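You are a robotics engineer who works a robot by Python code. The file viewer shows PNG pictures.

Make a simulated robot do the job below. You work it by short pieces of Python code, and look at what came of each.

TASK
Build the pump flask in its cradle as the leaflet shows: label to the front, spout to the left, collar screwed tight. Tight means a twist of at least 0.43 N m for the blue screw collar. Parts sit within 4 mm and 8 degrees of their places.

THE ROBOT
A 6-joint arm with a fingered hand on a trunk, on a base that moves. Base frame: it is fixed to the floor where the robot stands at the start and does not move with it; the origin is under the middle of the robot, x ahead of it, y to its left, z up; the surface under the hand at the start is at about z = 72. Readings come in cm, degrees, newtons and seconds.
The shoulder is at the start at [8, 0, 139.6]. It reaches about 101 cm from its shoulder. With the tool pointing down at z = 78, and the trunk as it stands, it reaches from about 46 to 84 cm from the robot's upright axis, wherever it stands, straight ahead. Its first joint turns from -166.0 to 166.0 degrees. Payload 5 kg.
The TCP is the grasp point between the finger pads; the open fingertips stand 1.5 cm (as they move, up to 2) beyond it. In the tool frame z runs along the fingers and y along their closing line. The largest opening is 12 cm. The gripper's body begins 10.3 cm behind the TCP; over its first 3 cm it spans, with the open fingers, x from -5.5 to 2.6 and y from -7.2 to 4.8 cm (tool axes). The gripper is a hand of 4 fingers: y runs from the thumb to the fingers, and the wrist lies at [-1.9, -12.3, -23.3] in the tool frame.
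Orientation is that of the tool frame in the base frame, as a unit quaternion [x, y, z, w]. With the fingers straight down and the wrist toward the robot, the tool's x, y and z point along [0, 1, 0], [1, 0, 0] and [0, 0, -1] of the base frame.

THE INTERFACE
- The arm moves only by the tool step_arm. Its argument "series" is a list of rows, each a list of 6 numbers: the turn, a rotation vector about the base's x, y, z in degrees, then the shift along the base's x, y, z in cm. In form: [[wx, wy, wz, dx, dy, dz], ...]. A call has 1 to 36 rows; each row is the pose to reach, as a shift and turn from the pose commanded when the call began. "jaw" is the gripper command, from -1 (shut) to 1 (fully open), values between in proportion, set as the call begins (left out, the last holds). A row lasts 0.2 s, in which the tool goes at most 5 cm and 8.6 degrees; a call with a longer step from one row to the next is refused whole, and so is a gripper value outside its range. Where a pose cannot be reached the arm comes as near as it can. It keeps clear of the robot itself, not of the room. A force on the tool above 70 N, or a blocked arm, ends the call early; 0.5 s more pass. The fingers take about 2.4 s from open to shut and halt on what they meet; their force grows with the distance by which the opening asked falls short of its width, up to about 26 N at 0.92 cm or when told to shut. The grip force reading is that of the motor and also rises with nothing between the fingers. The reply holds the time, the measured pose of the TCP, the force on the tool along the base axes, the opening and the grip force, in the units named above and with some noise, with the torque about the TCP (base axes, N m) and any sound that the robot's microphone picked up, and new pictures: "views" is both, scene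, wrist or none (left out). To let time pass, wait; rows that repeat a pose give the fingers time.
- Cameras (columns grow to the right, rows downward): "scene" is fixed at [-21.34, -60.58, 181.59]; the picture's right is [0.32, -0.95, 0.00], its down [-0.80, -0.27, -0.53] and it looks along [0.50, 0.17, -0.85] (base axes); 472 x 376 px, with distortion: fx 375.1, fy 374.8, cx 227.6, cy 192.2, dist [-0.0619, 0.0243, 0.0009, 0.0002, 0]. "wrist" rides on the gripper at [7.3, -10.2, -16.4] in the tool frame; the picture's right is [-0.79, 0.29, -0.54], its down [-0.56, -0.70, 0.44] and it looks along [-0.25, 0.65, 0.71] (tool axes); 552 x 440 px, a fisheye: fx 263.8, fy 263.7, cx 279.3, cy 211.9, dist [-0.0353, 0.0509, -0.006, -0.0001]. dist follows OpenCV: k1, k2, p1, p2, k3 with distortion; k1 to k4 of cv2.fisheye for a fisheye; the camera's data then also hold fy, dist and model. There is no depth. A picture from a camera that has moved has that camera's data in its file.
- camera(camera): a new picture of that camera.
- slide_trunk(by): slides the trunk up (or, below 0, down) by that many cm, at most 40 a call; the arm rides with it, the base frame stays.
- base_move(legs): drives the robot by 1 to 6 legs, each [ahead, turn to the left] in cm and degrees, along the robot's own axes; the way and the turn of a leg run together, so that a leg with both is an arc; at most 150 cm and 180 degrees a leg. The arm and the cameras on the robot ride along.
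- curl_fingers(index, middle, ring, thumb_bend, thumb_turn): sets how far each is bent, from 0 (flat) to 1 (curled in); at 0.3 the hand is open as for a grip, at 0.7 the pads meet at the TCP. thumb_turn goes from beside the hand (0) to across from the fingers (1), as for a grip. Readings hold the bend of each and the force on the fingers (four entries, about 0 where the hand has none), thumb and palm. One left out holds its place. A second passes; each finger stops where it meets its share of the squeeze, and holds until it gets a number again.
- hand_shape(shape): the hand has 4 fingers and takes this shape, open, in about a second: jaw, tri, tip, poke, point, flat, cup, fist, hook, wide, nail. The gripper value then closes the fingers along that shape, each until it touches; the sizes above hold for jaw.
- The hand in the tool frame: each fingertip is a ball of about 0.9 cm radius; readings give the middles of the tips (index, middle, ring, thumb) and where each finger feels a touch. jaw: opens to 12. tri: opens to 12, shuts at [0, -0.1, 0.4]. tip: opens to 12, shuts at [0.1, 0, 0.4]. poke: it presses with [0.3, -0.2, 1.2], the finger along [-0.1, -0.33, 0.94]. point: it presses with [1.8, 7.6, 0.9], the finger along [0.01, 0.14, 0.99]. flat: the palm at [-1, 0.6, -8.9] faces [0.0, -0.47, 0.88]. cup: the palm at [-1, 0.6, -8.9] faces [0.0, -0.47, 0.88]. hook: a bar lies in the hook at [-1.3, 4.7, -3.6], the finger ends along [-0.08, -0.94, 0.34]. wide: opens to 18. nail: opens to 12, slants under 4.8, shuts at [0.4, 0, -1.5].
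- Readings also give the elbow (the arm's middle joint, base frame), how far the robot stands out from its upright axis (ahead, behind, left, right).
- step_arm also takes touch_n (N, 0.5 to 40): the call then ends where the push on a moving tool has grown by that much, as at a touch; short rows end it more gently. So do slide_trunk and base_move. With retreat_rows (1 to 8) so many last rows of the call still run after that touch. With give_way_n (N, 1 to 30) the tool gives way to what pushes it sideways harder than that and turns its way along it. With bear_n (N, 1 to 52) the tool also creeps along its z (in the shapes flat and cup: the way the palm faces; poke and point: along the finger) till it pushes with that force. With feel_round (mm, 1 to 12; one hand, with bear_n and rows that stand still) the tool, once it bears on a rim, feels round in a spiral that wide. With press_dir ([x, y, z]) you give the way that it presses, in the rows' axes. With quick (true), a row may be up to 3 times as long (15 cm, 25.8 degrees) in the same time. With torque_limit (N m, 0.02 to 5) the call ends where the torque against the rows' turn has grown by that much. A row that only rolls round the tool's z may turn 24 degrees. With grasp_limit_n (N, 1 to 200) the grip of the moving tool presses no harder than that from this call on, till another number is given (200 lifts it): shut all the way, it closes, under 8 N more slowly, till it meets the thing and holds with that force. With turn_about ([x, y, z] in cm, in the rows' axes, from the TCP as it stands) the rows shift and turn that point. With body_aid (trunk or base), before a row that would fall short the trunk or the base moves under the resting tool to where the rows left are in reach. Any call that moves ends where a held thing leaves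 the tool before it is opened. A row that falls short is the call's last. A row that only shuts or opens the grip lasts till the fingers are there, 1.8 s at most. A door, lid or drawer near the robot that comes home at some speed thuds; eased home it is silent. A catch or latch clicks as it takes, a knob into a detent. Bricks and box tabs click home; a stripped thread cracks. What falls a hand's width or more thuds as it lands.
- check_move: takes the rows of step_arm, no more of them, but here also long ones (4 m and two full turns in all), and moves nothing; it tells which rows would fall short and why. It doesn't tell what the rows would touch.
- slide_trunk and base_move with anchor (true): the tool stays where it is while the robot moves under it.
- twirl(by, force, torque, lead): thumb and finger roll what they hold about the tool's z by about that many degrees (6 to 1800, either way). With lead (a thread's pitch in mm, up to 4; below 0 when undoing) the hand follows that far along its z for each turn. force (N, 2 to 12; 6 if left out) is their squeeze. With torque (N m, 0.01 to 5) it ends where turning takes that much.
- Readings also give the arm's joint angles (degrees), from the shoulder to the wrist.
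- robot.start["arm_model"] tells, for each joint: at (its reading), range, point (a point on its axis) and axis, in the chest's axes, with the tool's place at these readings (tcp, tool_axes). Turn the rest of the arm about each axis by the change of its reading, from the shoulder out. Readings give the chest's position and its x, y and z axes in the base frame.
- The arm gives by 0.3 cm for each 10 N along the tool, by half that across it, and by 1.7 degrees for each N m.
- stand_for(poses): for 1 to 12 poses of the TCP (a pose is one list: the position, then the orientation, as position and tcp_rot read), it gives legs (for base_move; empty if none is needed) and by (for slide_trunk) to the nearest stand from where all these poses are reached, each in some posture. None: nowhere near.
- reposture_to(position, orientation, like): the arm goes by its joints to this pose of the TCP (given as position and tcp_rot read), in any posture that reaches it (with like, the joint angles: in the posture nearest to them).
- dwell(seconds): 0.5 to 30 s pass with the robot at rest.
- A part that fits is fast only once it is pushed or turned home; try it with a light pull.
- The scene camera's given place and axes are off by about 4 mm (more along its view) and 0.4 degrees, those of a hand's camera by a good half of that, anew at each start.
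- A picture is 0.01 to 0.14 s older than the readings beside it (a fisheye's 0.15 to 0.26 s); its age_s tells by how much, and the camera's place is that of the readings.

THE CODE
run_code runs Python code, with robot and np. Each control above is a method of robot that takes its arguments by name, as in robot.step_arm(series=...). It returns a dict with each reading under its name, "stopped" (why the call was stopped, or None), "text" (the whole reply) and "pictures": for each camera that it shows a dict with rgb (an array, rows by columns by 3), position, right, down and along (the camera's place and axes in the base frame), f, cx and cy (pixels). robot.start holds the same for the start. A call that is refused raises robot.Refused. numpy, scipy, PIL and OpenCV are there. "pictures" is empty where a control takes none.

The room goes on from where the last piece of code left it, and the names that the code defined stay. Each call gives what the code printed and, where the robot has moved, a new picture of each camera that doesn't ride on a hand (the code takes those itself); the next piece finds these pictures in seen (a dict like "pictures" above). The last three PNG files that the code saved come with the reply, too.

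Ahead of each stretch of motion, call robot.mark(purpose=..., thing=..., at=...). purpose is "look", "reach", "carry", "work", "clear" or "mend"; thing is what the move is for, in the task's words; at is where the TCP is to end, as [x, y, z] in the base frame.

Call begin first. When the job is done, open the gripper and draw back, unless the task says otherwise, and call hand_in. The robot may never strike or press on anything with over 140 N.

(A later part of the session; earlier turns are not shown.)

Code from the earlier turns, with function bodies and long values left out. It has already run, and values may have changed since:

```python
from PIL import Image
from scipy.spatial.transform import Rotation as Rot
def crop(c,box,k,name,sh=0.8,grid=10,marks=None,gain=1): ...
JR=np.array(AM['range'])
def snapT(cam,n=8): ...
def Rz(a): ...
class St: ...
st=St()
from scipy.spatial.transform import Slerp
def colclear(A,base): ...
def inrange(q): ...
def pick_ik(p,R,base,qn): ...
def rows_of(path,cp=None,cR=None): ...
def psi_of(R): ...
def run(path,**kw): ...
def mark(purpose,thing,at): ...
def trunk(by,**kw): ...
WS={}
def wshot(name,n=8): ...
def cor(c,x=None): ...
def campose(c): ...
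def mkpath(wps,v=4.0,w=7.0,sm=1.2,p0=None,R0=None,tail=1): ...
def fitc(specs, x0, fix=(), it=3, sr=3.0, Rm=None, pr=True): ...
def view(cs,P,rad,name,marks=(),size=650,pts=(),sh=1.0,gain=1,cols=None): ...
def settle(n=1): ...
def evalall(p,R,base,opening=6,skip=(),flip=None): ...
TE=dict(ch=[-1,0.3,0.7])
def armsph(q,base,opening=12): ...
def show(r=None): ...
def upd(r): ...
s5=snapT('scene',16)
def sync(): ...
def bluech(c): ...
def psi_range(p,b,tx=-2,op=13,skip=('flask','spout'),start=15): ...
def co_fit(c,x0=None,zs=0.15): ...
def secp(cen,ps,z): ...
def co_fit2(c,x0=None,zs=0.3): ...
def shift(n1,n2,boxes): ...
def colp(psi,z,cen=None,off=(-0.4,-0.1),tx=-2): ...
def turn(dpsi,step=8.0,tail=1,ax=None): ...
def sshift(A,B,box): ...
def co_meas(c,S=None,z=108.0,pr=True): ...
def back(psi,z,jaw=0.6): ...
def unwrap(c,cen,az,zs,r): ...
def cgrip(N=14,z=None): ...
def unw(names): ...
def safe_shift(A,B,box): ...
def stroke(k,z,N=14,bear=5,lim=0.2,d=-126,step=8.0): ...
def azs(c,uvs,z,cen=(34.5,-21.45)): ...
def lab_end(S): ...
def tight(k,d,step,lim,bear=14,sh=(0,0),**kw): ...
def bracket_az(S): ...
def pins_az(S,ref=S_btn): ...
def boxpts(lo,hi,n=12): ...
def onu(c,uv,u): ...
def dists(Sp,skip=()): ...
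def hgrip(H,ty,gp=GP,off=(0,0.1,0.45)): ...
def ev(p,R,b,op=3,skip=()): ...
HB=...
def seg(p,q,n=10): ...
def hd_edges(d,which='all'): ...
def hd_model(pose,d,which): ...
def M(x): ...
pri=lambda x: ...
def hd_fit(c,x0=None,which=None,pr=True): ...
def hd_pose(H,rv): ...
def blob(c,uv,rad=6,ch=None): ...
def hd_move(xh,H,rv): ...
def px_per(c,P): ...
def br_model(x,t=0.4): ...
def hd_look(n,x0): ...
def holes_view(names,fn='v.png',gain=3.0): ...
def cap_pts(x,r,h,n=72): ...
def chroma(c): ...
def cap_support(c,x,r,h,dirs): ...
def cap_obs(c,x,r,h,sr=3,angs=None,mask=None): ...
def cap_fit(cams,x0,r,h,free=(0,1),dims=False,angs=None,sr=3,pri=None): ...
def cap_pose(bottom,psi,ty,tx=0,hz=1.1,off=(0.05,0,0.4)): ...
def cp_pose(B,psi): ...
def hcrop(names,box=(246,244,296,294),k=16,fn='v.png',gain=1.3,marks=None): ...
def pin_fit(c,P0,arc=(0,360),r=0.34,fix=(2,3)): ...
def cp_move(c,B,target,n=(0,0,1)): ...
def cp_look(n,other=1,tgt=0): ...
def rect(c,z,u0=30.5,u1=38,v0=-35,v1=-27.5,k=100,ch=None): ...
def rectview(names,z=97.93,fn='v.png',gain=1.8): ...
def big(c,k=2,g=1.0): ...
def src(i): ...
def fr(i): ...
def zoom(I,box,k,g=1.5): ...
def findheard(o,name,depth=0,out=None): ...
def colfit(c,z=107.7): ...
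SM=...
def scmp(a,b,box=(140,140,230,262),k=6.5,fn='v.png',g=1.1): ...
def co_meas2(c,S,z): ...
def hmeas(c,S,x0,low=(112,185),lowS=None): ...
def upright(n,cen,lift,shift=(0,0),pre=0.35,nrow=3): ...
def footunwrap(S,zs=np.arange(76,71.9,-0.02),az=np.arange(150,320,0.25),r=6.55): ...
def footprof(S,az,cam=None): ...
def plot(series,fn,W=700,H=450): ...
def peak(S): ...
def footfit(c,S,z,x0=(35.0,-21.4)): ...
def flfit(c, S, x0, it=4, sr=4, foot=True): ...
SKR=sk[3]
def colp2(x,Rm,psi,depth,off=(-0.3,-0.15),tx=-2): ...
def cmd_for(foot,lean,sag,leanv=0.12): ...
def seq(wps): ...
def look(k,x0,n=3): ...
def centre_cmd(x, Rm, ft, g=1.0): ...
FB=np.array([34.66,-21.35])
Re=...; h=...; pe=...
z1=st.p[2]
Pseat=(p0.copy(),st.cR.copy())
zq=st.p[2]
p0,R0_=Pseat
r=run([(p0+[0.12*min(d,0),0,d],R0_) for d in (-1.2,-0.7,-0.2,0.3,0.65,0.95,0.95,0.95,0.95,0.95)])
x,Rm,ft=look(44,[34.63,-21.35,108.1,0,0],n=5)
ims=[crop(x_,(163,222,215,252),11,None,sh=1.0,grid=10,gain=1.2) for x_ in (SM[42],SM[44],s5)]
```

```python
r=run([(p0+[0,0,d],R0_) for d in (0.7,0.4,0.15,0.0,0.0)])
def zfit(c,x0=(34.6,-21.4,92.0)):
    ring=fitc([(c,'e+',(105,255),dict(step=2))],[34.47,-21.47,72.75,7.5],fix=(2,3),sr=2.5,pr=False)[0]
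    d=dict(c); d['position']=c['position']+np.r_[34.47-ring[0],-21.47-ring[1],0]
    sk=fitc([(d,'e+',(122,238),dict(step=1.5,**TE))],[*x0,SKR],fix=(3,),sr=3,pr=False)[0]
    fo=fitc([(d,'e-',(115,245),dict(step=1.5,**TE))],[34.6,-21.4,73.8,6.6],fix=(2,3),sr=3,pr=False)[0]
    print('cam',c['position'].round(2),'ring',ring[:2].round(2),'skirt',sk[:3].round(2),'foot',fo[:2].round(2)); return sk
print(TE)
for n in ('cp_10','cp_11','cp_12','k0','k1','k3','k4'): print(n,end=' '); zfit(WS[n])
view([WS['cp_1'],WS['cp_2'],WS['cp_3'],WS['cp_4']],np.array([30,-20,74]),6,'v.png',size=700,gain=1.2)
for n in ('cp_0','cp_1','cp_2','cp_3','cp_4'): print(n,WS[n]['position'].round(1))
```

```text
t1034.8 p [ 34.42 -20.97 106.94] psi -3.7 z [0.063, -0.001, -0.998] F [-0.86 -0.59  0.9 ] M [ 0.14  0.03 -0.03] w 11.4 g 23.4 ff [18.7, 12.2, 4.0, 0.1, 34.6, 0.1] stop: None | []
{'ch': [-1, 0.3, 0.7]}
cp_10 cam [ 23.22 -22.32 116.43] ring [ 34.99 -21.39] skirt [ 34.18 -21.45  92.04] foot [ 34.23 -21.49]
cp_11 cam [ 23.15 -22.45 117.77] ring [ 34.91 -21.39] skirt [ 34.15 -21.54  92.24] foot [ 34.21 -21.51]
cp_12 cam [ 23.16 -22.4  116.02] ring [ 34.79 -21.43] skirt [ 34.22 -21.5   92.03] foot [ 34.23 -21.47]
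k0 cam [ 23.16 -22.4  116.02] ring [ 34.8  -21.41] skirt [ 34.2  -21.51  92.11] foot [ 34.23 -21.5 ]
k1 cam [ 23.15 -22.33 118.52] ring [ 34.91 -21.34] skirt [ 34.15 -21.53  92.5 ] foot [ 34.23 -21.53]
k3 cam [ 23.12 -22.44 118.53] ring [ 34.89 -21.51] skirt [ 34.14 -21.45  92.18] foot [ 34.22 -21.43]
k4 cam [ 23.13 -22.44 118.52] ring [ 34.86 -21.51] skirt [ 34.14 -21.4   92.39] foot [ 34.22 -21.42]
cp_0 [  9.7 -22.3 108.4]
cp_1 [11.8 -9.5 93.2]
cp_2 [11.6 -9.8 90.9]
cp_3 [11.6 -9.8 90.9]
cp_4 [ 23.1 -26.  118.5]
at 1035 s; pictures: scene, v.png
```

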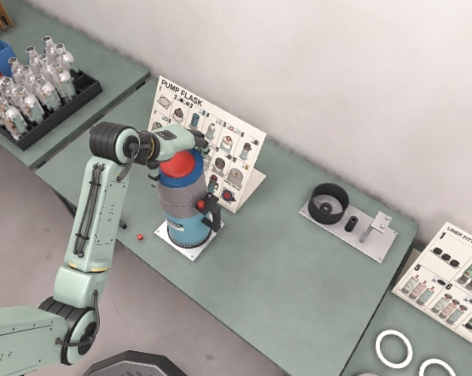

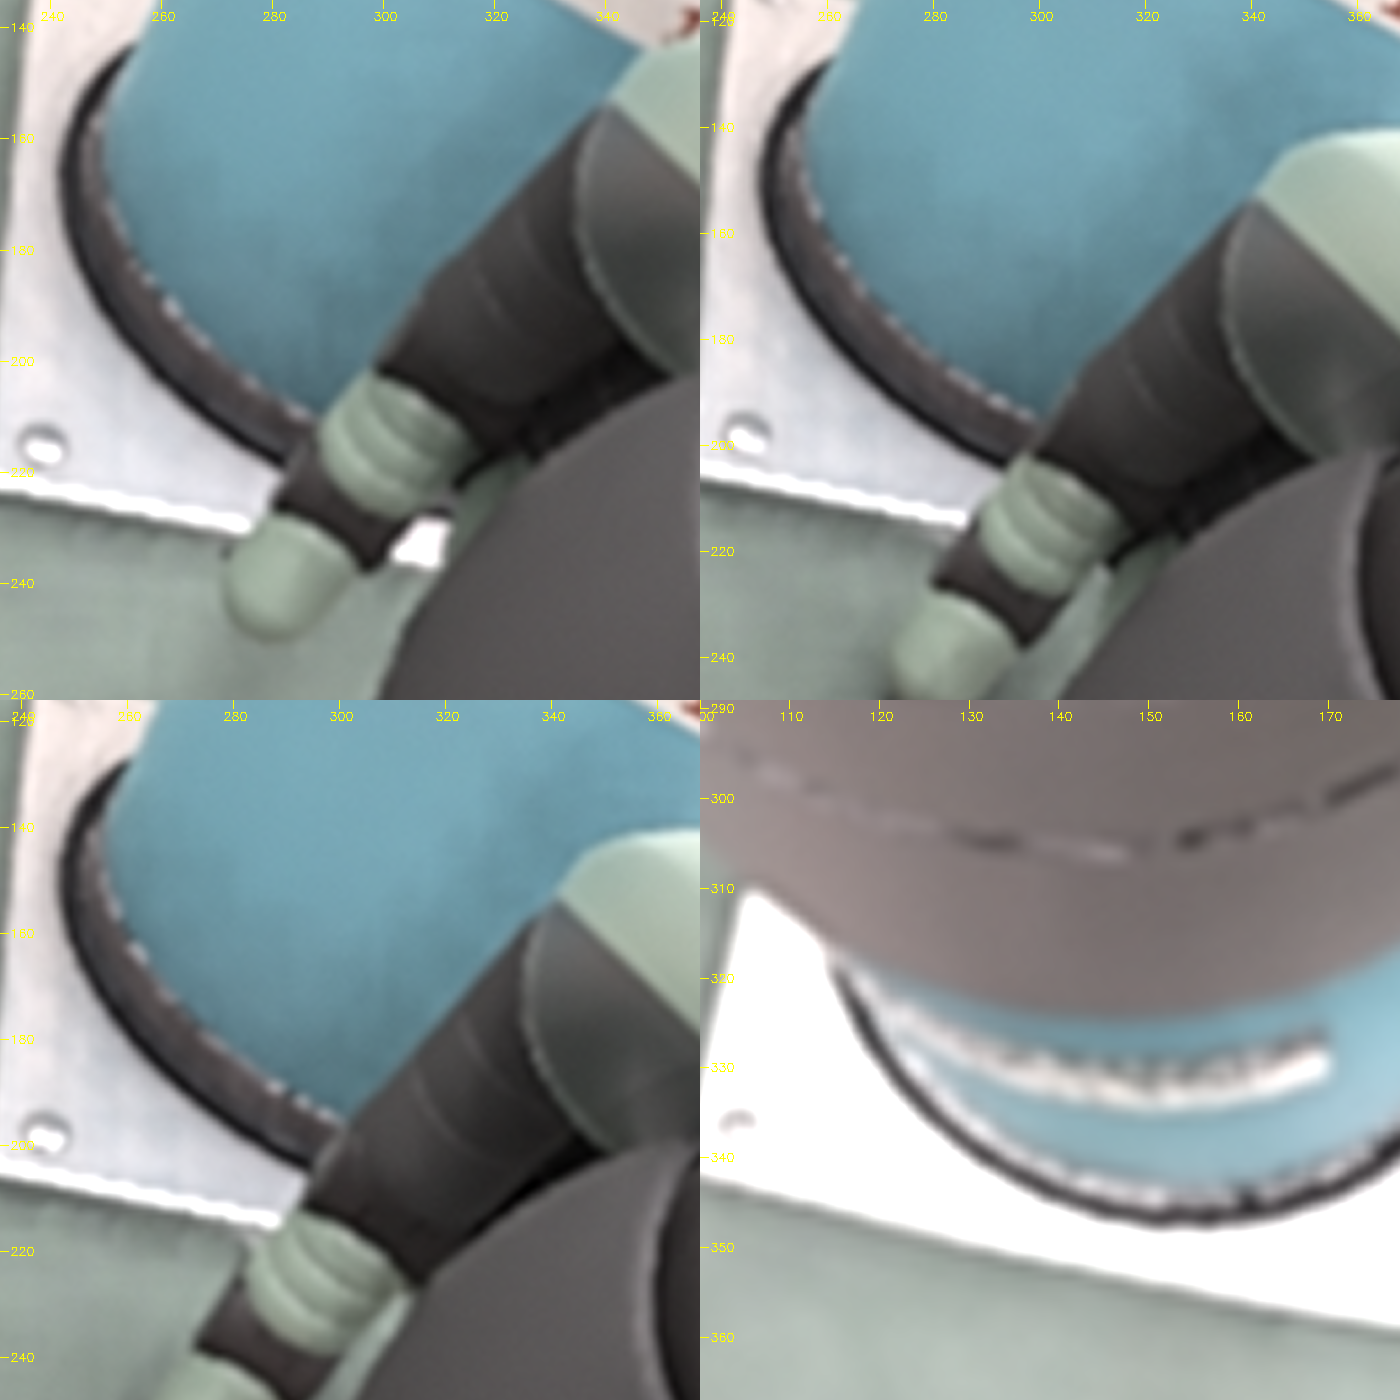

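```python
z1=st.p[2]
r=run([(p0+[-0.10*d,-0.02*d,-d],R0_) for d in (0.5,1.0,1.5,1.9,2.2,2.2,2.2)]); print('sank',round(z1-st.p[2],2),st.r.get('touch'),st.r.get('mean force'))
if 'heard' not in r and not r['stopped'] and abs(st.F[0])<5 and abs(st.F[1])<4:
    du=float(np.clip(st.F[0]*0.02,-0.1,0.1))
    r=run([(p0+[-0.10*d+du,-0.02*d,-d],R0_) for d in (2.5,2.8,3.05,3.3,3.3,3.3,3.3)]); print('sank',round(z1-st.p[2],2),st.r.get('touch'),st.r.get('mean force'))
x,Rm,ft=look(45,[34.63,-21.35,107.6,0,0],n=4)
dlast=p0[2]-st.cp[2]
r=run([(p0+[-0.10*d,-0.02*d,-d],R0_) for d in list(np.linspace(dlast,0.35,6)[1:])+[0.35]]); print(st.r.get('touch'))
```

```text
t1036.3 p [ 34.37 -20.9  106.74] psi -3.6 z [0.081, 0.003, -0.997] F [-0.3  -1.67 33.4 ] M [-0.02  0.16 -0.04] w 11.39 g 23.8 ff [21.0, 12.4, 3.7, 0.1, 34.0, 0.0] stop: None | []
sank 0.2 [[0.81, 6.5, -0.49], [-1.51, 6.45, 0.29], [-3.44, 6.07, 0.03], [0.2, -5.86, -1.1]] [0.51, -1.08, 32.71]
t1037.8 p [ 34.33 -21.02 106.49] psi -3.7 z [0.096, 0.004, -0.995] F [ 0.93  1.35 48.5 ] M [-0.02  0.04  0.  ] w 11.38 g 23.7 ff [22.7, 11.9, 3.7, 0.0, 36.4, 0.0] stop: None | []
sank 0.45 [[0.81, 6.53, -0.59], [-1.49, 6.59, 0.3], [-3.4, 5.97, -0.12], [0.31, -5.93, -1.24]] [1.19, 1.46, 48.45]
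fit [ 34.64 -21.46 107.77  -0.12  -0.16] [] normal [-0.003, 0.002, 1.0] [(30, 0.13), (25, 0.25), (30, 0.11), (39, 0.24), (29, 0.13)]
    top [ 34.64 -21.46 107.77] foot [ 34.74 -21.53  73.87] lean [-0.16  0.12]
t1039.4 p [ 34.36 -20.9  106.63] psi -3.5 z [0.082, -0.002, -0.997] F [ 0.85 -0.35  1.3 ] M [ 0.06 -0.6  -0.05] w 11.42 g 24.0 ff [18.0, 12.6, 4.1, 0.0, 31.1, 0.0] stop: None | []
[[0.81, 6.51, -0.31], [-1.58, 6.6, 0.22], [-3.38, 6.0, -0.06], [0.34, -5.9, -1.09]]
at 1039 s; pictures: scene
```

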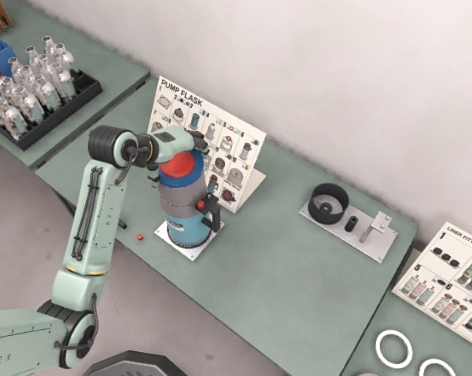

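```python
mark('work','blue screw collar',st.p)
Rq=Rot.from_rotvec(np.radians([0,-0.9,0])).as_matrix()@R0_
r=run([(p0+[-0.10*d,-0.02*d,-d],Rq) for d in (0.8,1.3,1.8,2.2,2.2)]); M0=st.M[2]; ps0=psi_of(st.R)
axc=st.cp[:2]+(np.array([34.64,-21.4])-st.p[:2])
P=turn(-7,step=0.5,tail=0,ax=axc)
r=robot.step_arm(series=rows_of(P),torque_limit=0.5); upd(r); show(); print(r['text'][-300:])
print('twist',round(st.M[2]-M0,2),'turned',round(psi_of(st.R)-ps0,1))
S=snapT('scene',6); SM[46]=S; print('label',lab_end(S))
```

```text
t1040.4 p [ 34.18 -21.   106.48] psi -3.7 z [0.1, 0.001, -0.995] F [ 2.79  0.8  33.  ] M [ 0.03  0.13 -0.01] w 11.41 g 24.0 ff [22.0, 12.1, 3.8, 0.0, 33.3, 0.0] stop: None | []
t1044.0 p [ 34.57 -20.74 106.71] psi -6.4 z [0.096, -0.006, -0.995] F [ 0.5  -0.89  2.1 ] M [ 0.02 -0.19 -0.05] w 11.32 g 23.6 ff [18.2, 11.6, 1.7, 0.1, 30.4, 0.0] stop: stopped in row 9: the torque grew by the amount asked; the commanded pose is now the measured one | []
ing: [-37.0, -26.96, -19.0]
stands out: [69.9, 29.6, 33.8, 33.8]
chest position: [-37.04, -26.8, 152.79]
chest axes: [[0.947, -0.3213, -0.0001], [0.3213, 0.947, 0.0], [0.0001, 0.0, 1.0]]
stops so far: 1
stopped in row 9: the torque grew by the amount asked; the commanded pose is now the measured one
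twist -0.04 turned -2.8
label 212.3
at 1044 s; pictures: scene
```

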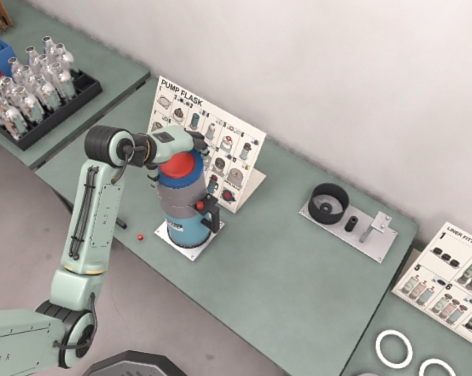

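```python
mark('mend','jacket',st.p)
pq,Rq=st.cp.copy(),st.cR.copy()
c0=np.r_[34.64,-21.4,0]; P=[(pq+[0,0,0.3],Rq),(pq+[0,0,0.55],Rq)]
for a,dz in ((0.9,0.6),(1.8,0.6),(2.7,0.6),(2.7,0.35),(2.7,0.1),(2.7,0.1)): P.append((c0+Rz(a)@(pq-c0)+[0,0,dz],Rz(a)@Rq))
r=run(P); x,Rm,ft=look(47,[34.63,-21.35,107.7,0,0],n=8); print('label',lab_end(SM[47]))
def sideR(h,pitch,side):
    z=np.array([np.cos(np.radians(pitch))*np.cos(np.radians(h)),np.cos(np.radians(pitch))*np.sin(np.radians(h)),-np.sin(np.radians(pitch))])
    y=side*np.array([-np.sin(np.radians(h)),np.cos(np.radians(h)),0]); return np.c_[np.cross(y,z),y,z]
for side in (1,-1):
  for h in (-45,-25,-10,10,30,50):
    for zt in (141,130,120):
        R=sideR(h,12,side); p=np.array([34.6,-21.4,82.]); b=np.r_[st.base[:3],zt]
        L=evalall(p,R,b,14,('flask','dome'))
        L=[l for l in L if l['col']>0]
        if L: print(side,h,zt,['%s a%.0f(%s) h%.1f(%s) c%.0f j%d'%(l['q'][[0,1,3,4,5,6]].astype(int).tolist(),l['arm'],l['ak'],l['hand'],l['hk'],l['col'],l['jm']) for l in L])
print(JR)
```

```text
t1045.9 p [ 34.57 -20.72 106.69] psi -4.1 z [0.096, -0.004, -0.995] F [2.16 1.75 2.1 ] M [ 0.06 -0.    0.  ] w 10.89 g 24.0 ff [14.6, 11.3, 2.2, 0.1, 26.2, 0.0] stop: None | []
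fit [ 34.43 -21.29 107.68  -0.02  -0.17] [] normal [-0.003, 0.0, 1.0] [(30, 0.11), (26, 0.13), (30, 0.12), (39, 0.01), (29, 0.13)]
    top [ 34.43 -21.29 107.68] foot [ 34.53 -21.3   73.78] lean [-0.17  0.02]
label 215.0
1 -45 141 ['[-39, 1, 75, -90, -45, 17] a13(table) h-1.0(spout) c6 j67', '[-39, 1, 75, 90, 45, -163] a13(table) h-1.0(spout) c6 j9']
1 -45 130 ['[-39, -2, 97, -72, -48, -10] a13(table) h-1.0(spout) c6 j50', '[-39, -2, 97, 108, 48, 170] a13(table) h-1.0(spout) c6 j2']
1 -45 120 ['[-39, 0, 112, -59, -55, -29] a13(table) h-1.0(spout) c6 j35', '[-39, 0, 112, 121, 55, 151] a13(table) h-1.0(spout) c6 j21']
1 -25 141 ['[-27, -7, 84, -103, -14, 23] a13(table) h-1.3(spout) c6 j59', '[-27, -7, 84, 77, 14, -157] a13(table) h-1.3(spout) c6 j15']
1 -25 130 ['[-27, -9, 105, -42, -21, -40] a14(table) h-1.3(spout) c4 j42', '[-27, -9, 105, 138, 21, 140] a14(table) h-1.3(spout) c4 j26']
1 -25 120 ['[-27, -7, 120, -24, -35, -60] a15(table) h-1.3(spout) c5 j27', '[-27, -7, 120, 156, 35, 120] a15(table) h-1.3(spout) c5 j8']
1 -10 141 ['[-15, -8, 85, 103, -14, 171] a13(table) h-1.1(spout) c5 j1', '[-15, -8, 85, -77, 14, -9] a13(table) h-1.1(spout) c5 j58']
1 -10 130 ['[-15, -11, 106, 41, -20, -125] a13(table) h-1.1(spout) c3 j41', '[-15, -11, 106, -139, 20, 55] a13(table) h-1.1(spout) c3 j25']
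1 -10 120 ['[-15, -9, 122, 24, -35, -105] a14(table) h-1.1(spout) c5 j25', '[-15, -9, 122, -156, 35, 75] a14(table) h-1.1(spout) c5 j8']
1 10 141 ['[0, -3, 80, -91, 47, -2] a11(table) h-1.3(bracket) c6 j63']
1 10 130 ['[0, -6, 102, 72, -50, -157] a11(table) h-1.3(bracket) c6 j15', '[0, -6, 102, -108, 50, 23] a11(table) h-1.3(bracket) c6 j45']
1 10 120 ['[0, -4, 117, 61, -57, -137] a12(table) h-1.3(bracket) c6 j30', '[0, -4, 117, -119, 57, 43] a12(table) h-1.3(bracket) c6 j30']
1 30 141 ['[8, 7, 68, -96, 74, -5] a10(bracket) h-1.6(bracket) c7 j41']
1 30 130 ['[8, 4, 91, 79, -77, -165] a10(bracket) h-1.6(bracket) c6 j7', '[8, 4, 91, -101, 77, 15] a10(bracket) h-1.6(bracket) c6 j38']
1 30 120 ['[8, 6, 106, 76, -81, -149] a10(table) h-1.6(bracket) c6 j23', '[8, 6, 106, -104, 81, 31] a10(table) h-1.6(bracket) c6 j34']
1 50 141 ['[10, 23, 45, 78, -94, 164] a8(bracket) h-2.2(bracket) c8 j8', '[10, 23, 45, -102, 94, -16] a8(bracket) h-2.2(bracket) c8 j21']
1 50 130 ['[10, 17, 74, -100, 99, 7] a9(bracket) h-2.2(bracket) c7 j16']
1 50 120 ['[10, 18, 90, 83, -101, -157] a9(table) h-2.2(bracket) c7 j14', '[10, 18, 90, -97, 101, 23] a9(table) h-2.2(bracket) c7 j14']
-1 -25 130 ['[-45, 23, 57, 102, 105, 5] a7(table) h-1.3(spout) c7 j10']
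-1 -25 120 ['[-45, 21, 77, -83, -108, 166] a7(table) h-1.3(spout) c7 j6', '[-45, 21, 77, 97, 108, -14] a7(table) h-1.3(spout) c7 j7']
-1 -10 141 ['[-45, 20, 43, -81, -87, -160] a8(table) h-1.3(spout) c7 j12', '[-45, 20, 43, 99, 87, 20] a8(table) h-1.3(spout) c7 j28']
-1 -10 130 ['[-45, 12, 75, 100, 91, -3] a8(table) h-1.3(spout) c6 j24']
-1 -10 120 ['[-45, 11, 92, -81, -94, 160] a8(table) h-1.3(spout) c6 j12', '[-45, 11, 92, 99, 94, -20] a8(table) h-1.3(spout) c6 j21']
-1 10 141 ['[-41, 4, 65, -89, -65, -169] a10(table) h-1.1(bracket) c6 j3', '[-41, 4, 65, 91, 65, 11] a10(table) h-1.1(bracket) c6 j50']
-1 10 130 ['[-41, -1, 90, -80, -67, 170] a10(table) h-1.1(bracket) c6 j2', '[-41, -1, 90, 100, 67, -10] a10(table) h-1.1(bracket) c6 j48']
-1 10 120 ['[-41, -1, 107, -74, -71, 152] a10(table) h-1.1(bracket) c6 j20', '[-41, -1, 107, 106, 71, -28] a10(table) h-1.1(bracket) c6 j40']
-1 30 141 ['[-29, -5, 75, -101, -36, -167] a11(table) h-1.3(bracket) c6 j5', '[-29, -5, 75, 79, 36, 13] a11(table) h-1.3(bracket) c6 j61']
-1 30 130 ['[-29, -9, 99, -75, -37, 161] a11(table) h-1.3(bracket) c4 j11', '[-29, -9, 99, 105, 37, -19] a11(table) h-1.3(bracket) c4 j48']
-1 30 120 ['[-29, -9, 115, -57, -44, 137] a11(table) h-1.3(bracket) c4 j32', '[-29, -9, 115, 123, 44, -43] a11(table) h-1.3(bracket) c4 j32']
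-1 50 141 ['[-12, -7, 77, -6, 10, 89] a11(table) h-1.6(bracket) c6 j59']
-1 50 130 ['[-12, -11, 100, 8, -9, 75] a11(table) h-1.6(bracket) c3 j47']
-1 50 120 ['[-12, -11, 117, 3, -26, 80] a11(table) h-1.6(bracket) c4 j30']
[[-164.  164.]
 [ -66.  124.]
 [   0.    0.]
 [   2.  147.]
 [-164.  164.]
 [-115.  115.]
 [-172.  172.]]
at 1046 s; pictures: scene
```

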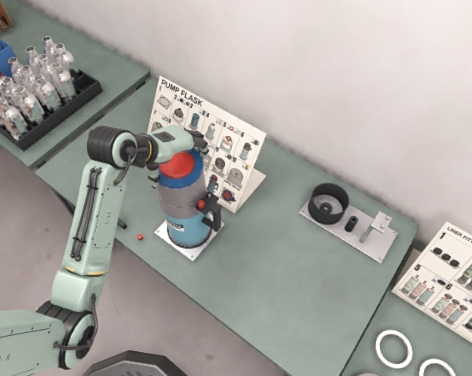

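```python
print(HB)
BOX={'spout':((33.2,-15.5,97.8),(35.8,-11.9,102.0)),'hplate':((31.2,-34.2,96.3),(37.8,-27.5,99.9)),'hbar':((33.2,-34.3,84.8),(35.8,-32.2,97.5)),'harm':((33.2,-34.3,84.8),(35.8,-27.5,87.6)),'capB':((21.5,-11.6,72),(23.1,-10.0,73.6)),'rest':((20.5,-5.5,72),(24,3,73.8)),'cradle':((26.3,-29.6,72),(42.6,-13.3,73.0))}
def mydist(X,jr=6.6):
    P=X[:,:3]; r=X[:,3]; D={}
    for k,(lo,hi) in BOX.items(): D[k]=float((np.linalg.norm(np.maximum(np.maximum(np.array(lo)-P,P-np.array(hi)),0),axis=1)-r).min())
    rho=np.hypot(P[:,0]-34.55,P[:,1]+21.35)
    for k,(R_,z0_,z1_) in {'jacket':(jr,72,92),'top':(7.0,92,108.4)}.items():
        D[k]=float((np.hypot(np.maximum(rho-R_,0),np.maximum(np.maximum(z0_-P[:,2],P[:,2]-z1_),0))-r).min())
    D.update(dists(X,('flask','dome','spout','bracket','grip'))); return D
def chk2(path,base=None,opening=12,q0=None,skip=()):
    base=st.base if base is None else base; q=st.q.copy() if q0 is None else q0; worst={}; col=99; bad=[]; mj=0
    for i,(p,R) in enumerate(path):
        qn=pick_ik(p,R,base,q)
        if qn is None: bad.append(i); continue
        if not inrange(qn): bad.append(i)
        mj=max(mj,abs(qn-q).max()); q=qn; A_,H=armsph(q,base,opening); col=min(col,colclear(A_,base))
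        for nm,X in (('arm',A_),('hand',H)):
            for k,d in mydist(X).items():
                if k not in skip and d<worst.get((nm,k),(99,))[0]: worst[(nm,k)]=(round(d,1),i)
    wl=sorted(worst.items(),key=lambda x:x[1][0])[:6]
    print('rows',len(path),'bad',bad,'col',round(col,1),'maxdq',round(mj,1),'qend',q.round(0),'\n  ',wl); return dict(bad=bad,col=col,q=q,worst=wl)
Rs=sideR(-38,12,1); CJ=np.array([34.53,-21.32,82.0]); pgs=CJ-Rs@np.array([0,0,0.0]); pre=pgs-Rs[:,2]*17
Rt=st.R.copy(); sl=Slerp([0,1],Rot.from_matrix([Rt,Rs]))
W=[(np.array([34.3,-20.6,111.5]),Rt,2.0),(np.array([29,-17,114.5]),sl(0.12).as_matrix()),(np.array([21.5,-11.5,110]),sl(0.55).as_matrix()),(pre+[0,0,12],Rs)]
PA=mkpath(W,v=3.5,w=7,tail=1,p0=st.p,R0=Rt); oa=chk2(PA[2:],opening=15.5)
b2=np.r_[st.base[:3],st.base[3]-12]
PB=mkpath([(pgs,Rs,2.0)],v=3,p0=pre,R0=Rs); ob=chk2(PB,base=b2,opening=15.5,q0=oa['q'])
print(st.base)
```

```text
[((-3, -2.17, -0.6), (3, 1.2, 0)), ((-1.1, -4.1, -0.6), (1.1, -2.17, 0)), ((-1.0, -4.05, -12.0), (1.0, -2.85, -0.6)), ((-1.0, -2.85, -12.0), (1.0, 1.45, -11.2))]
rows 19 bad [] col 5.0 maxdq 5.3 qend [-64.  -5.   0.  88. -83. -63.  10.] 
   [(('hand', 'top'), (1.2, 0)), (('hand', 'spout'), (8.2, 13)), (('hand', 'hplate'), (11.2, 0)), (('hand', 'jacket'), (13.0, 18)), (('hand', 'hbar'), (15.7, 0)), (('arm', 'top'), (19.1, 0))]
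rows 14 bad [] col 5.0 maxdq 3.2 qend [-36.  -2.   0.  79. -92. -35.  17.] 
   [(('hand', 'jacket'), (0.5, 13)), (('hand', 'top'), (3.2, 12)), (('hand', 'harm'), (4.4, 12)), (('hand', 'table'), (5.1, 13)), (('hand', 'hbar'), (6.1, 12)), (('hand', 'cradle'), (7.4, 12))]
[-27.03 -36.94  -1.   153.04]
at 1046 s; pictures: none, as the robot has not moved
```

```python
mark('mend','jacket',pgs)
run([(st.cp,st.cR)],jaw=0.72)
if max(st.r['finger forces'])>0.8: settle(); show()
sync(); print(st.r['fingertips'])
if max(st.r['finger forces'])<0.8:
    Rt=st.cR.copy(); sl=Slerp([0,1],Rot.from_matrix([Rt,Rs]))
    W=[(np.array([34.3,-20.7,111.8]),Rt,2.0),(np.array([29,-17,114.8]),sl(0.12).as_matrix()),(np.array([21.5,-11.5,110]),sl(0.55).as_matrix()),(pre+[0,0,12],Rs)]
    PA=mkpath(W,v=3.5,w=7,tail=1)
    print(robot.check_move(series=rows_of(PA))['text'][:300])
    r=run(PA)
    if not r['stopped']:
        trunk(-12)
        c=wshot('j0',10); S=snapT('scene',10); SM[48]=S
        Image.fromarray(big(c,2.4,1.1)).save('w.png'); Image.fromarray(big(S,2.4)).save('v.png')
        print(lab_end(S))
```

```text
t1048.7 p [ 34.27 -20.81 106.69] psi -4.1 z [0.093, -0.007, -0.996] F [ 0.66 -0.1  -0.3 ] M [ 0.02 -0.03  0.  ] w 15.54 g 0.0 ff [0.0, 0.0, 0.0, 0.0, 0.0, 0.0] stop: None | []
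[[0.83, 8.58, -0.8], [-1.37, 8.72, -0.71], [-3.58, 8.7, -1.2], [0.05, -8.73, -0.78]]
every row is in reach
fingertips at the last pose, as now bent (base frame): [[23.8, -11.7, 96.6], [24.2, -12.1, 98.7], [24.3, -12.1, 101.0], [9.6, -21.5, 97.4]]
t1053.4 p [ 21.77 -11.22  97.19] psi 51.9 z [0.768, -0.603, -0.216] F [-0.63  0.64  0.9 ] M [-0.04 -0.01  0.01] w 15.54 g 0.1 ff [0.0, 0.1, 0.0, 0.0, 0.0, 0.0] stop: None | []
t1055.4 p [ 21.76 -11.25  85.17] psi 51.9 z [0.768, -0.603, -0.216] F [-0.2  -1.01  0.  ] M [-0.03  0.   -0.01] w 15.54 g 0.0 ff [0.0, 0.0, 0.0, 0.0, 0.0, 0.0] stop: None | []
[-27.04 -36.87  -1.   140.97]
215.0
at 1055 s; pictures: scene, w.png, v.png
```

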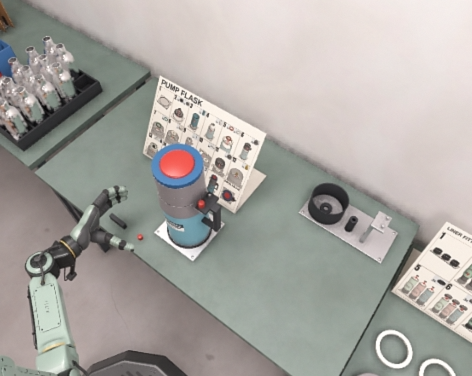

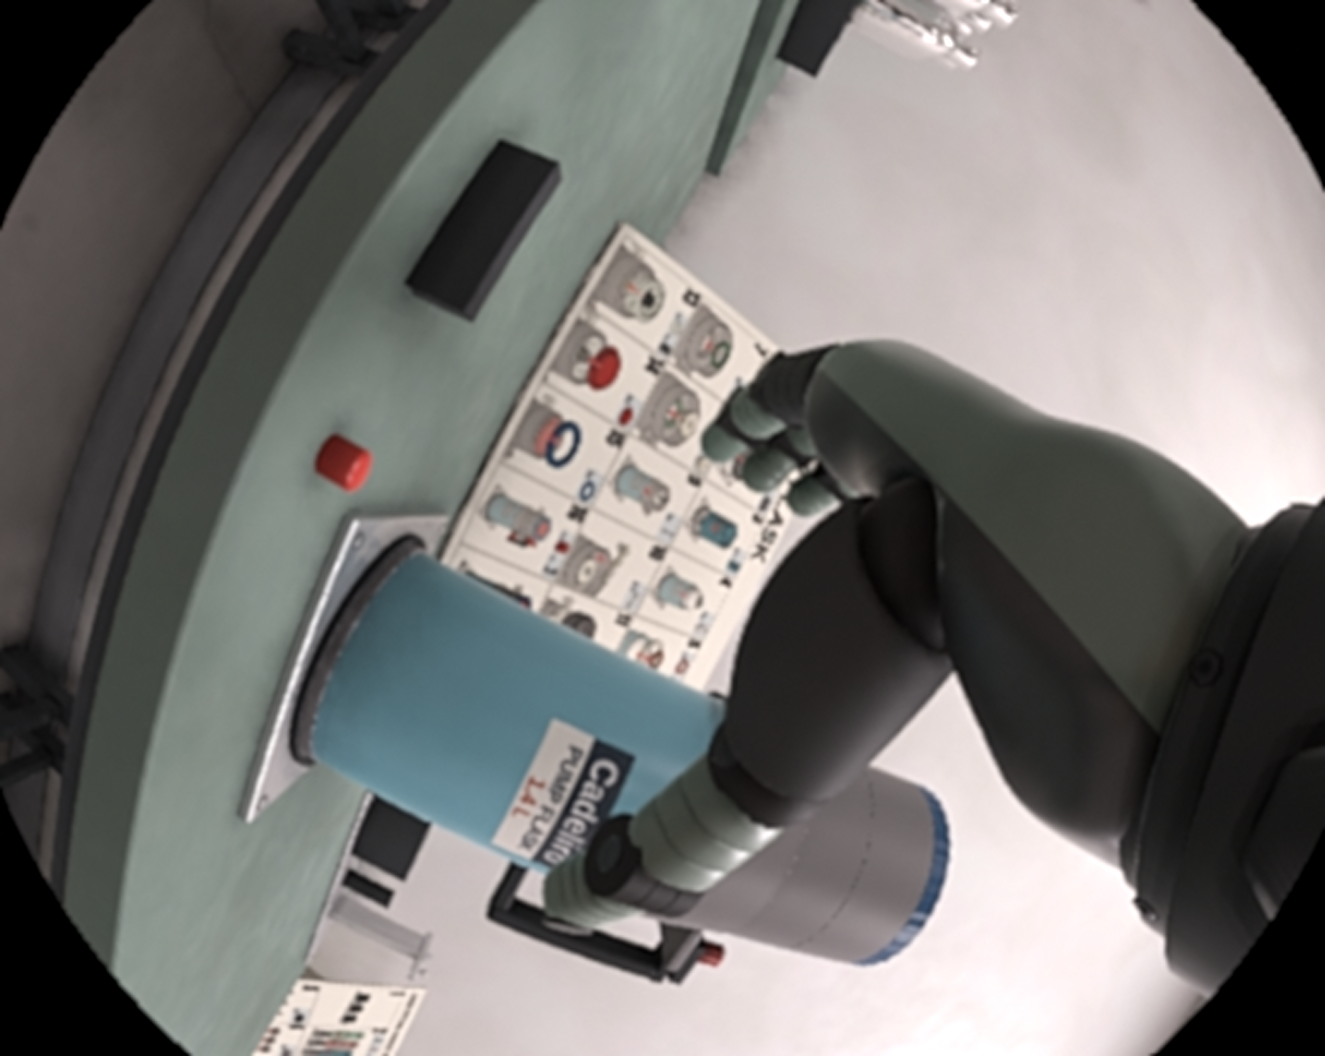

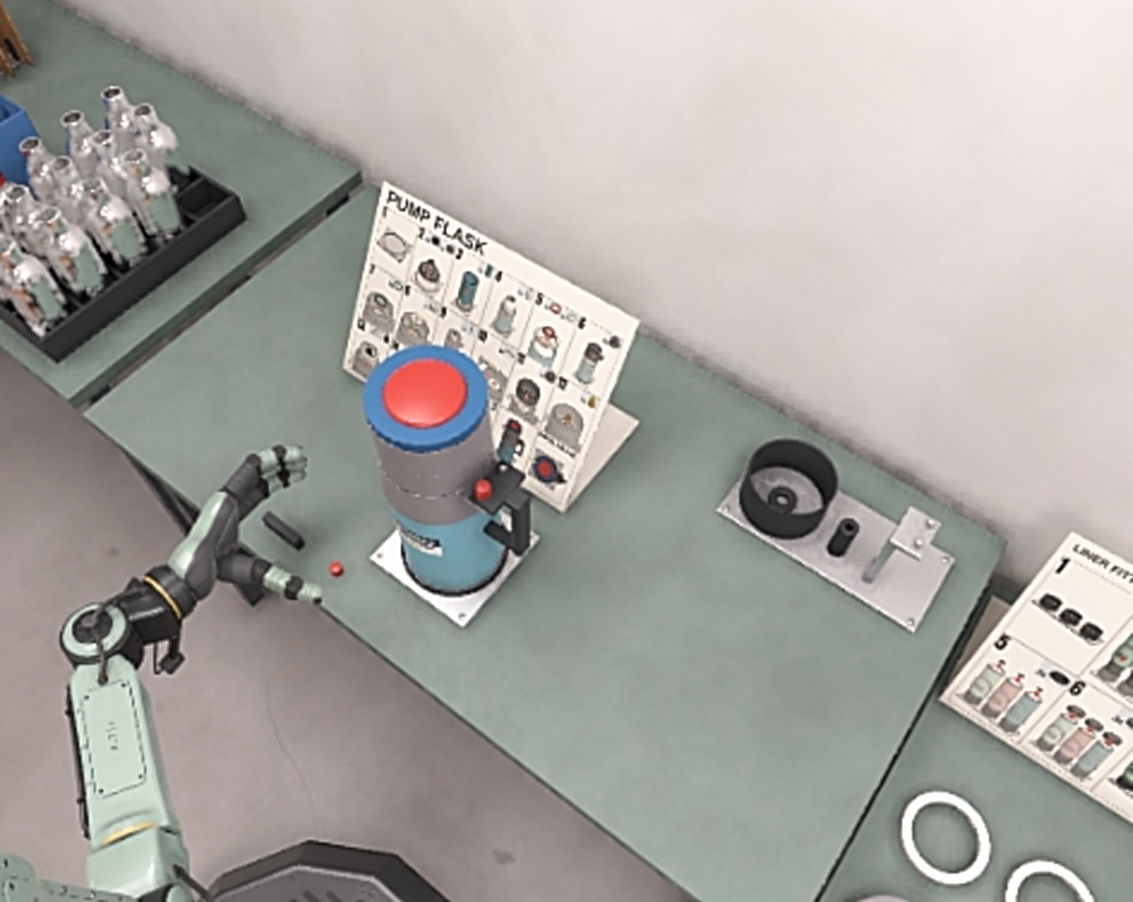

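```python
a=fitc([(c,'e-',(105,215),dict(step=2,**TE))],[34.53,-21.32,73.8,6.6],fix=(2,3),sr=4)
ab=fitc([(c,'e-',(105,215),dict(step=2,**TE)),(S,'e-',(175,290),TE)],[34.53,-21.32,73.8,6.6],fix=(3,),sr=4)
pc,Rc=campose(cor(c)); print(pc.round(2),st.p,(Rc.T@(np.r_[ab[0][:2],82]-pc)).round(2))
i1=crop(cor(c),(105,215,185,330),7,None,sh=0.8,grid=10,gain=1.6); i2=crop(cor(c),(255,365,315,425),13,None,sh=0.8,grid=10,gain=1.8)
H=max(i1.shape[0],i2.shape[0]); Image.fromarray(np.hstack([np.pad(i,((0,H-i.shape[0]),(0,0),(0,0))) for i in (i1,i2)])).save('v.png')
```

```text
circle [33.75, -21.196, 73.8, 6.6] [(55, 0.12)]
circle [34.554, -21.351, 73.571, 6.6] [(55, 0.23), (29, 0.27)]
[ 21.57 -11.1   85.14] [ 21.76 -11.25  85.17] [-0.43  0.   16.84]
at 1055 s; pictures: v.png
```

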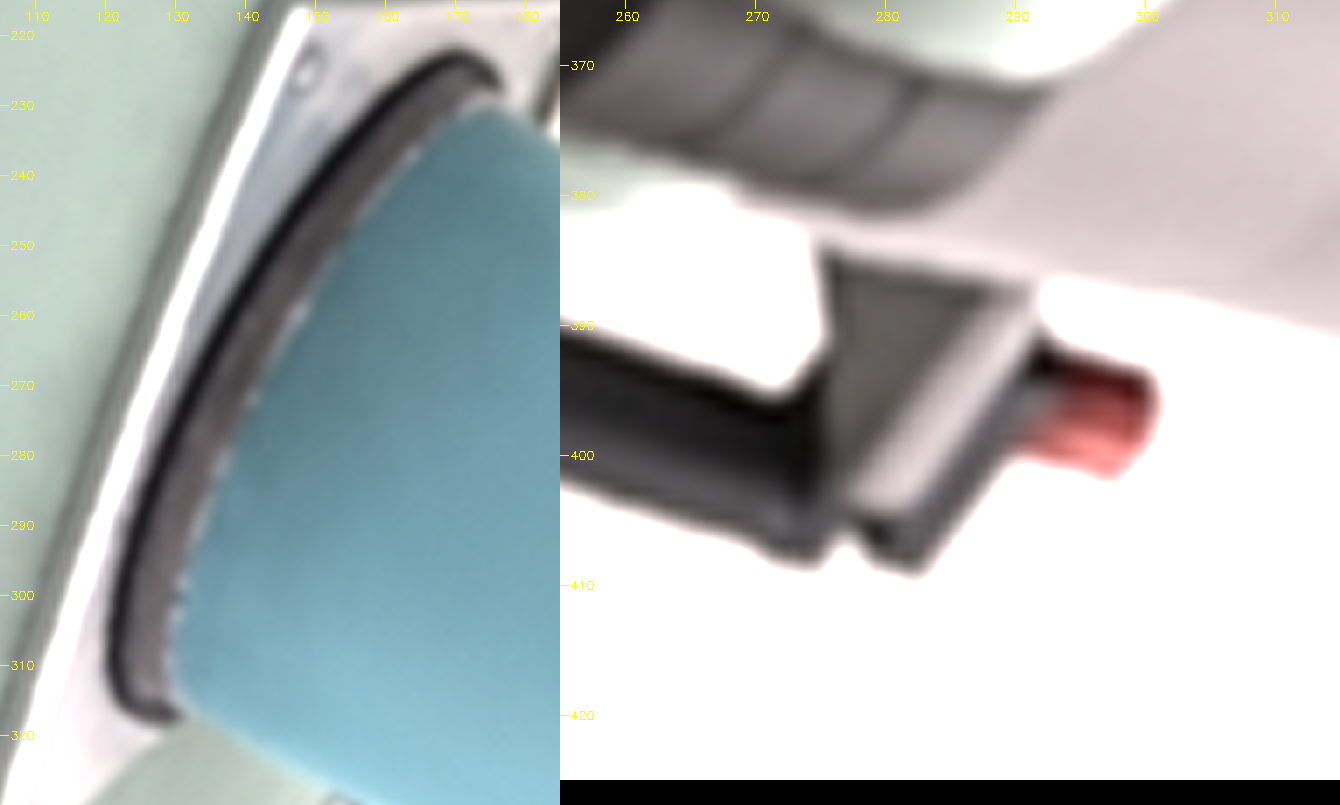

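```python
p1=st.cp+Rc@np.array([-0.5,0.0,16.9])
P=mkpath([(st.cp+(p1-st.cp)*0.7,st.cR,3.0),(p1,st.cR,1.3)],v=3,tail=1); o=chk2(P,opening=15.5)
if not o['bad']:
    r=run(P); print(r.get('touch'))
    c=wshot('j1',6); S=snapT('scene',6); SM[49]=S
    ab=fitc([(c,'e-',(115,215),dict(step=2,**TE)),(S,'e-',(215,290),TE)],[34.55,-21.35,73.6,6.6],fix=(3,),sr=4)
    pc,Rc=campose(cor(c)); t=Rc.T@(np.r_[34.55,-21.35,pc[2]]-pc); print('axis in tool',t.round(2),(Rc.T@(np.r_[ab[0][:2],pc[2]]-pc)).round(2))
    if max(r['finger forces'])<1 and abs(t[1])<0.5:
        r=run([(st.cp+Rc@np.array([0,t[1],0]),st.cR)]*5,jaw=-1,grasp_limit_n=20); print(r.get('touch'),r.get('mean force'),r['fingertips'])
    c=wshot('j2',6); S=snapT('scene',6); SM[50]=S
    Image.fromarray(big(c,2.0,1.3)).save('w.png'); scmp(SM[48],SM[50],box=(120,140,230,262),k=5)
```

```text
rows 13 bad [] col 5.1 maxdq 4.6 qend [-35.  -2.   0.  80. -91. -34.  15.] 
   [(('hand', 'jacket'), (0.1, 11)), (('hand', 'top'), (2.9, 12)), (('hand', 'harm'), (4.1, 11)), (('hand', 'table'), (5.1, 11)), (('hand', 'hbar'), (5.8, 12)), (('hand', 'cradle'), (7.5, 10))]
t1058.1 p [ 34.78 -21.37  82.06] psi 51.8 z [0.768, -0.604, -0.213] F [-1.68 -0.97  0.4 ] M [ 0.    0.   -0.04] w 15.54 g 0.0 ff [0.0, 0.0, 0.1, 0.0, 2.0, 0.1] stop: None | []
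[None, None, None, [-0.8, -4.43, -5.45]]
circle [34.471, -21.337, 73.587, 6.6] [(50, 0.12), (19, 0.24)]
axis in tool [-0.02 -0.1   0.08] [-0.   -0.14  0.01]
at 1058 s; pictures: scene, w.png, v.png
```

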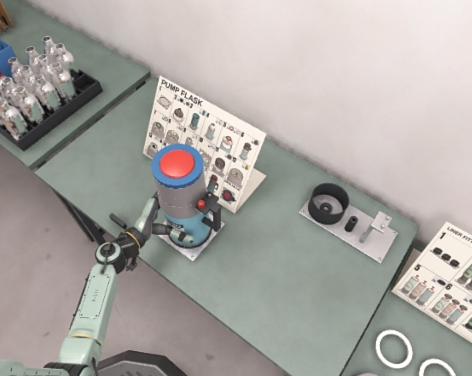

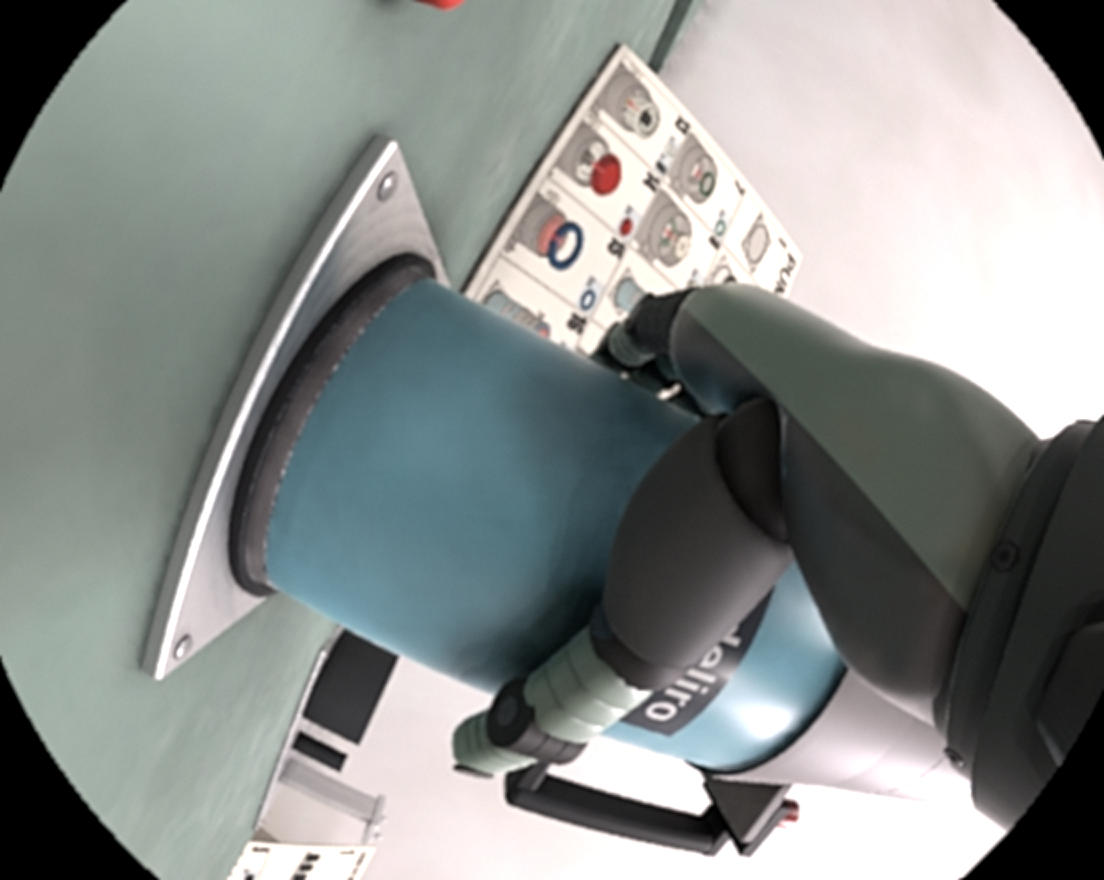

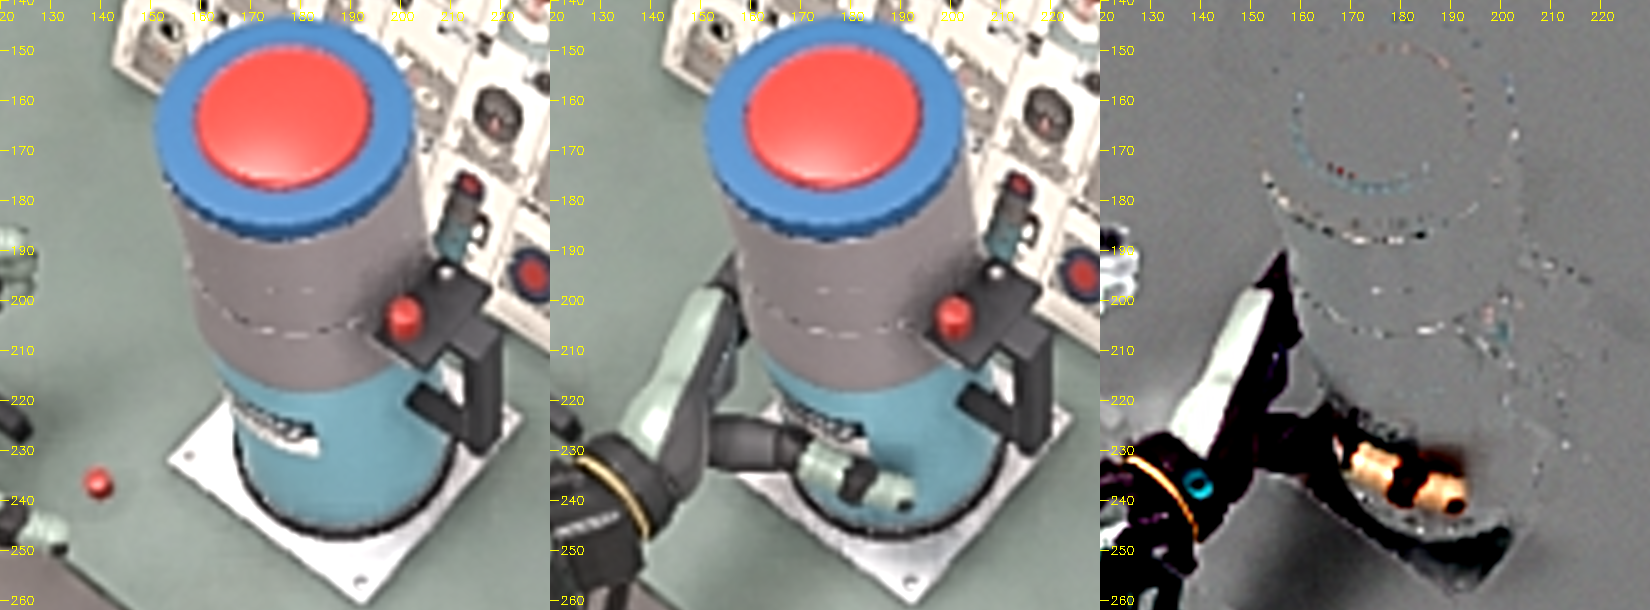

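```python
p1=st.cp+Rc@np.array([0,-0.08,-0.8])
r=run([(p1,st.cR)]*6,jaw=-1,grasp_limit_n=20); print(r.get('touch'),r.get('mean force'),r['fingertips'])
S=snapT('scene',4); SM[51]=S; print(safe_shift(SM[48],S,(155,145,200,186)))
if np.hypot(*st.F[:2])<4 and r['finger forces'][4]>8:
    pj=st.cp.copy(); Rj=st.cR.copy(); z1=st.p[2]
    r=run([(pj-[0,0,d],Rj) for d in (0.15,0.3,0.45,0.6,0.75,0.9,0.9,0.9,0.9)]); print('sank',round(z1-st.p[2],2),r.get('touch'),r.get('mean force'))
c=wshot('j3',6); S=snapT('scene',6); SM[52]=S
Image.fromarray(np.hstack([crop(cor(WS[n]),(105,115,225,305),5,None,sh=0.8,grid=10,gain=1.5) for n in ('j2','j3')])).save('w.png'); scmp(SM[48],SM[52],box=(120,140,230,262),k=5)
```

```text
t1059.7 p [ 34.41 -20.61  82.25] psi 52.1 z [0.771, -0.6, -0.213] F [ 3.82  7.02 -0.5 ] M [ 0.    0.   -0.01] w 13.49 g 18.8 ff [7.0, 0.0, 0.1, 0.0, 0.1, 0.0] stop: None | []
[[0.79, 5.23, -1.62], None, None, None] [0.92, 1.24, 0.11] [[0.71, 7.03, 0.34], [-1.42, 6.68, 0.51], [-3.49, 6.59, -0.05], [-0.03, -8.56, -0.61]]
[0.58 0.84]
at 1060 s; pictures: scene, w.png, v.png
```

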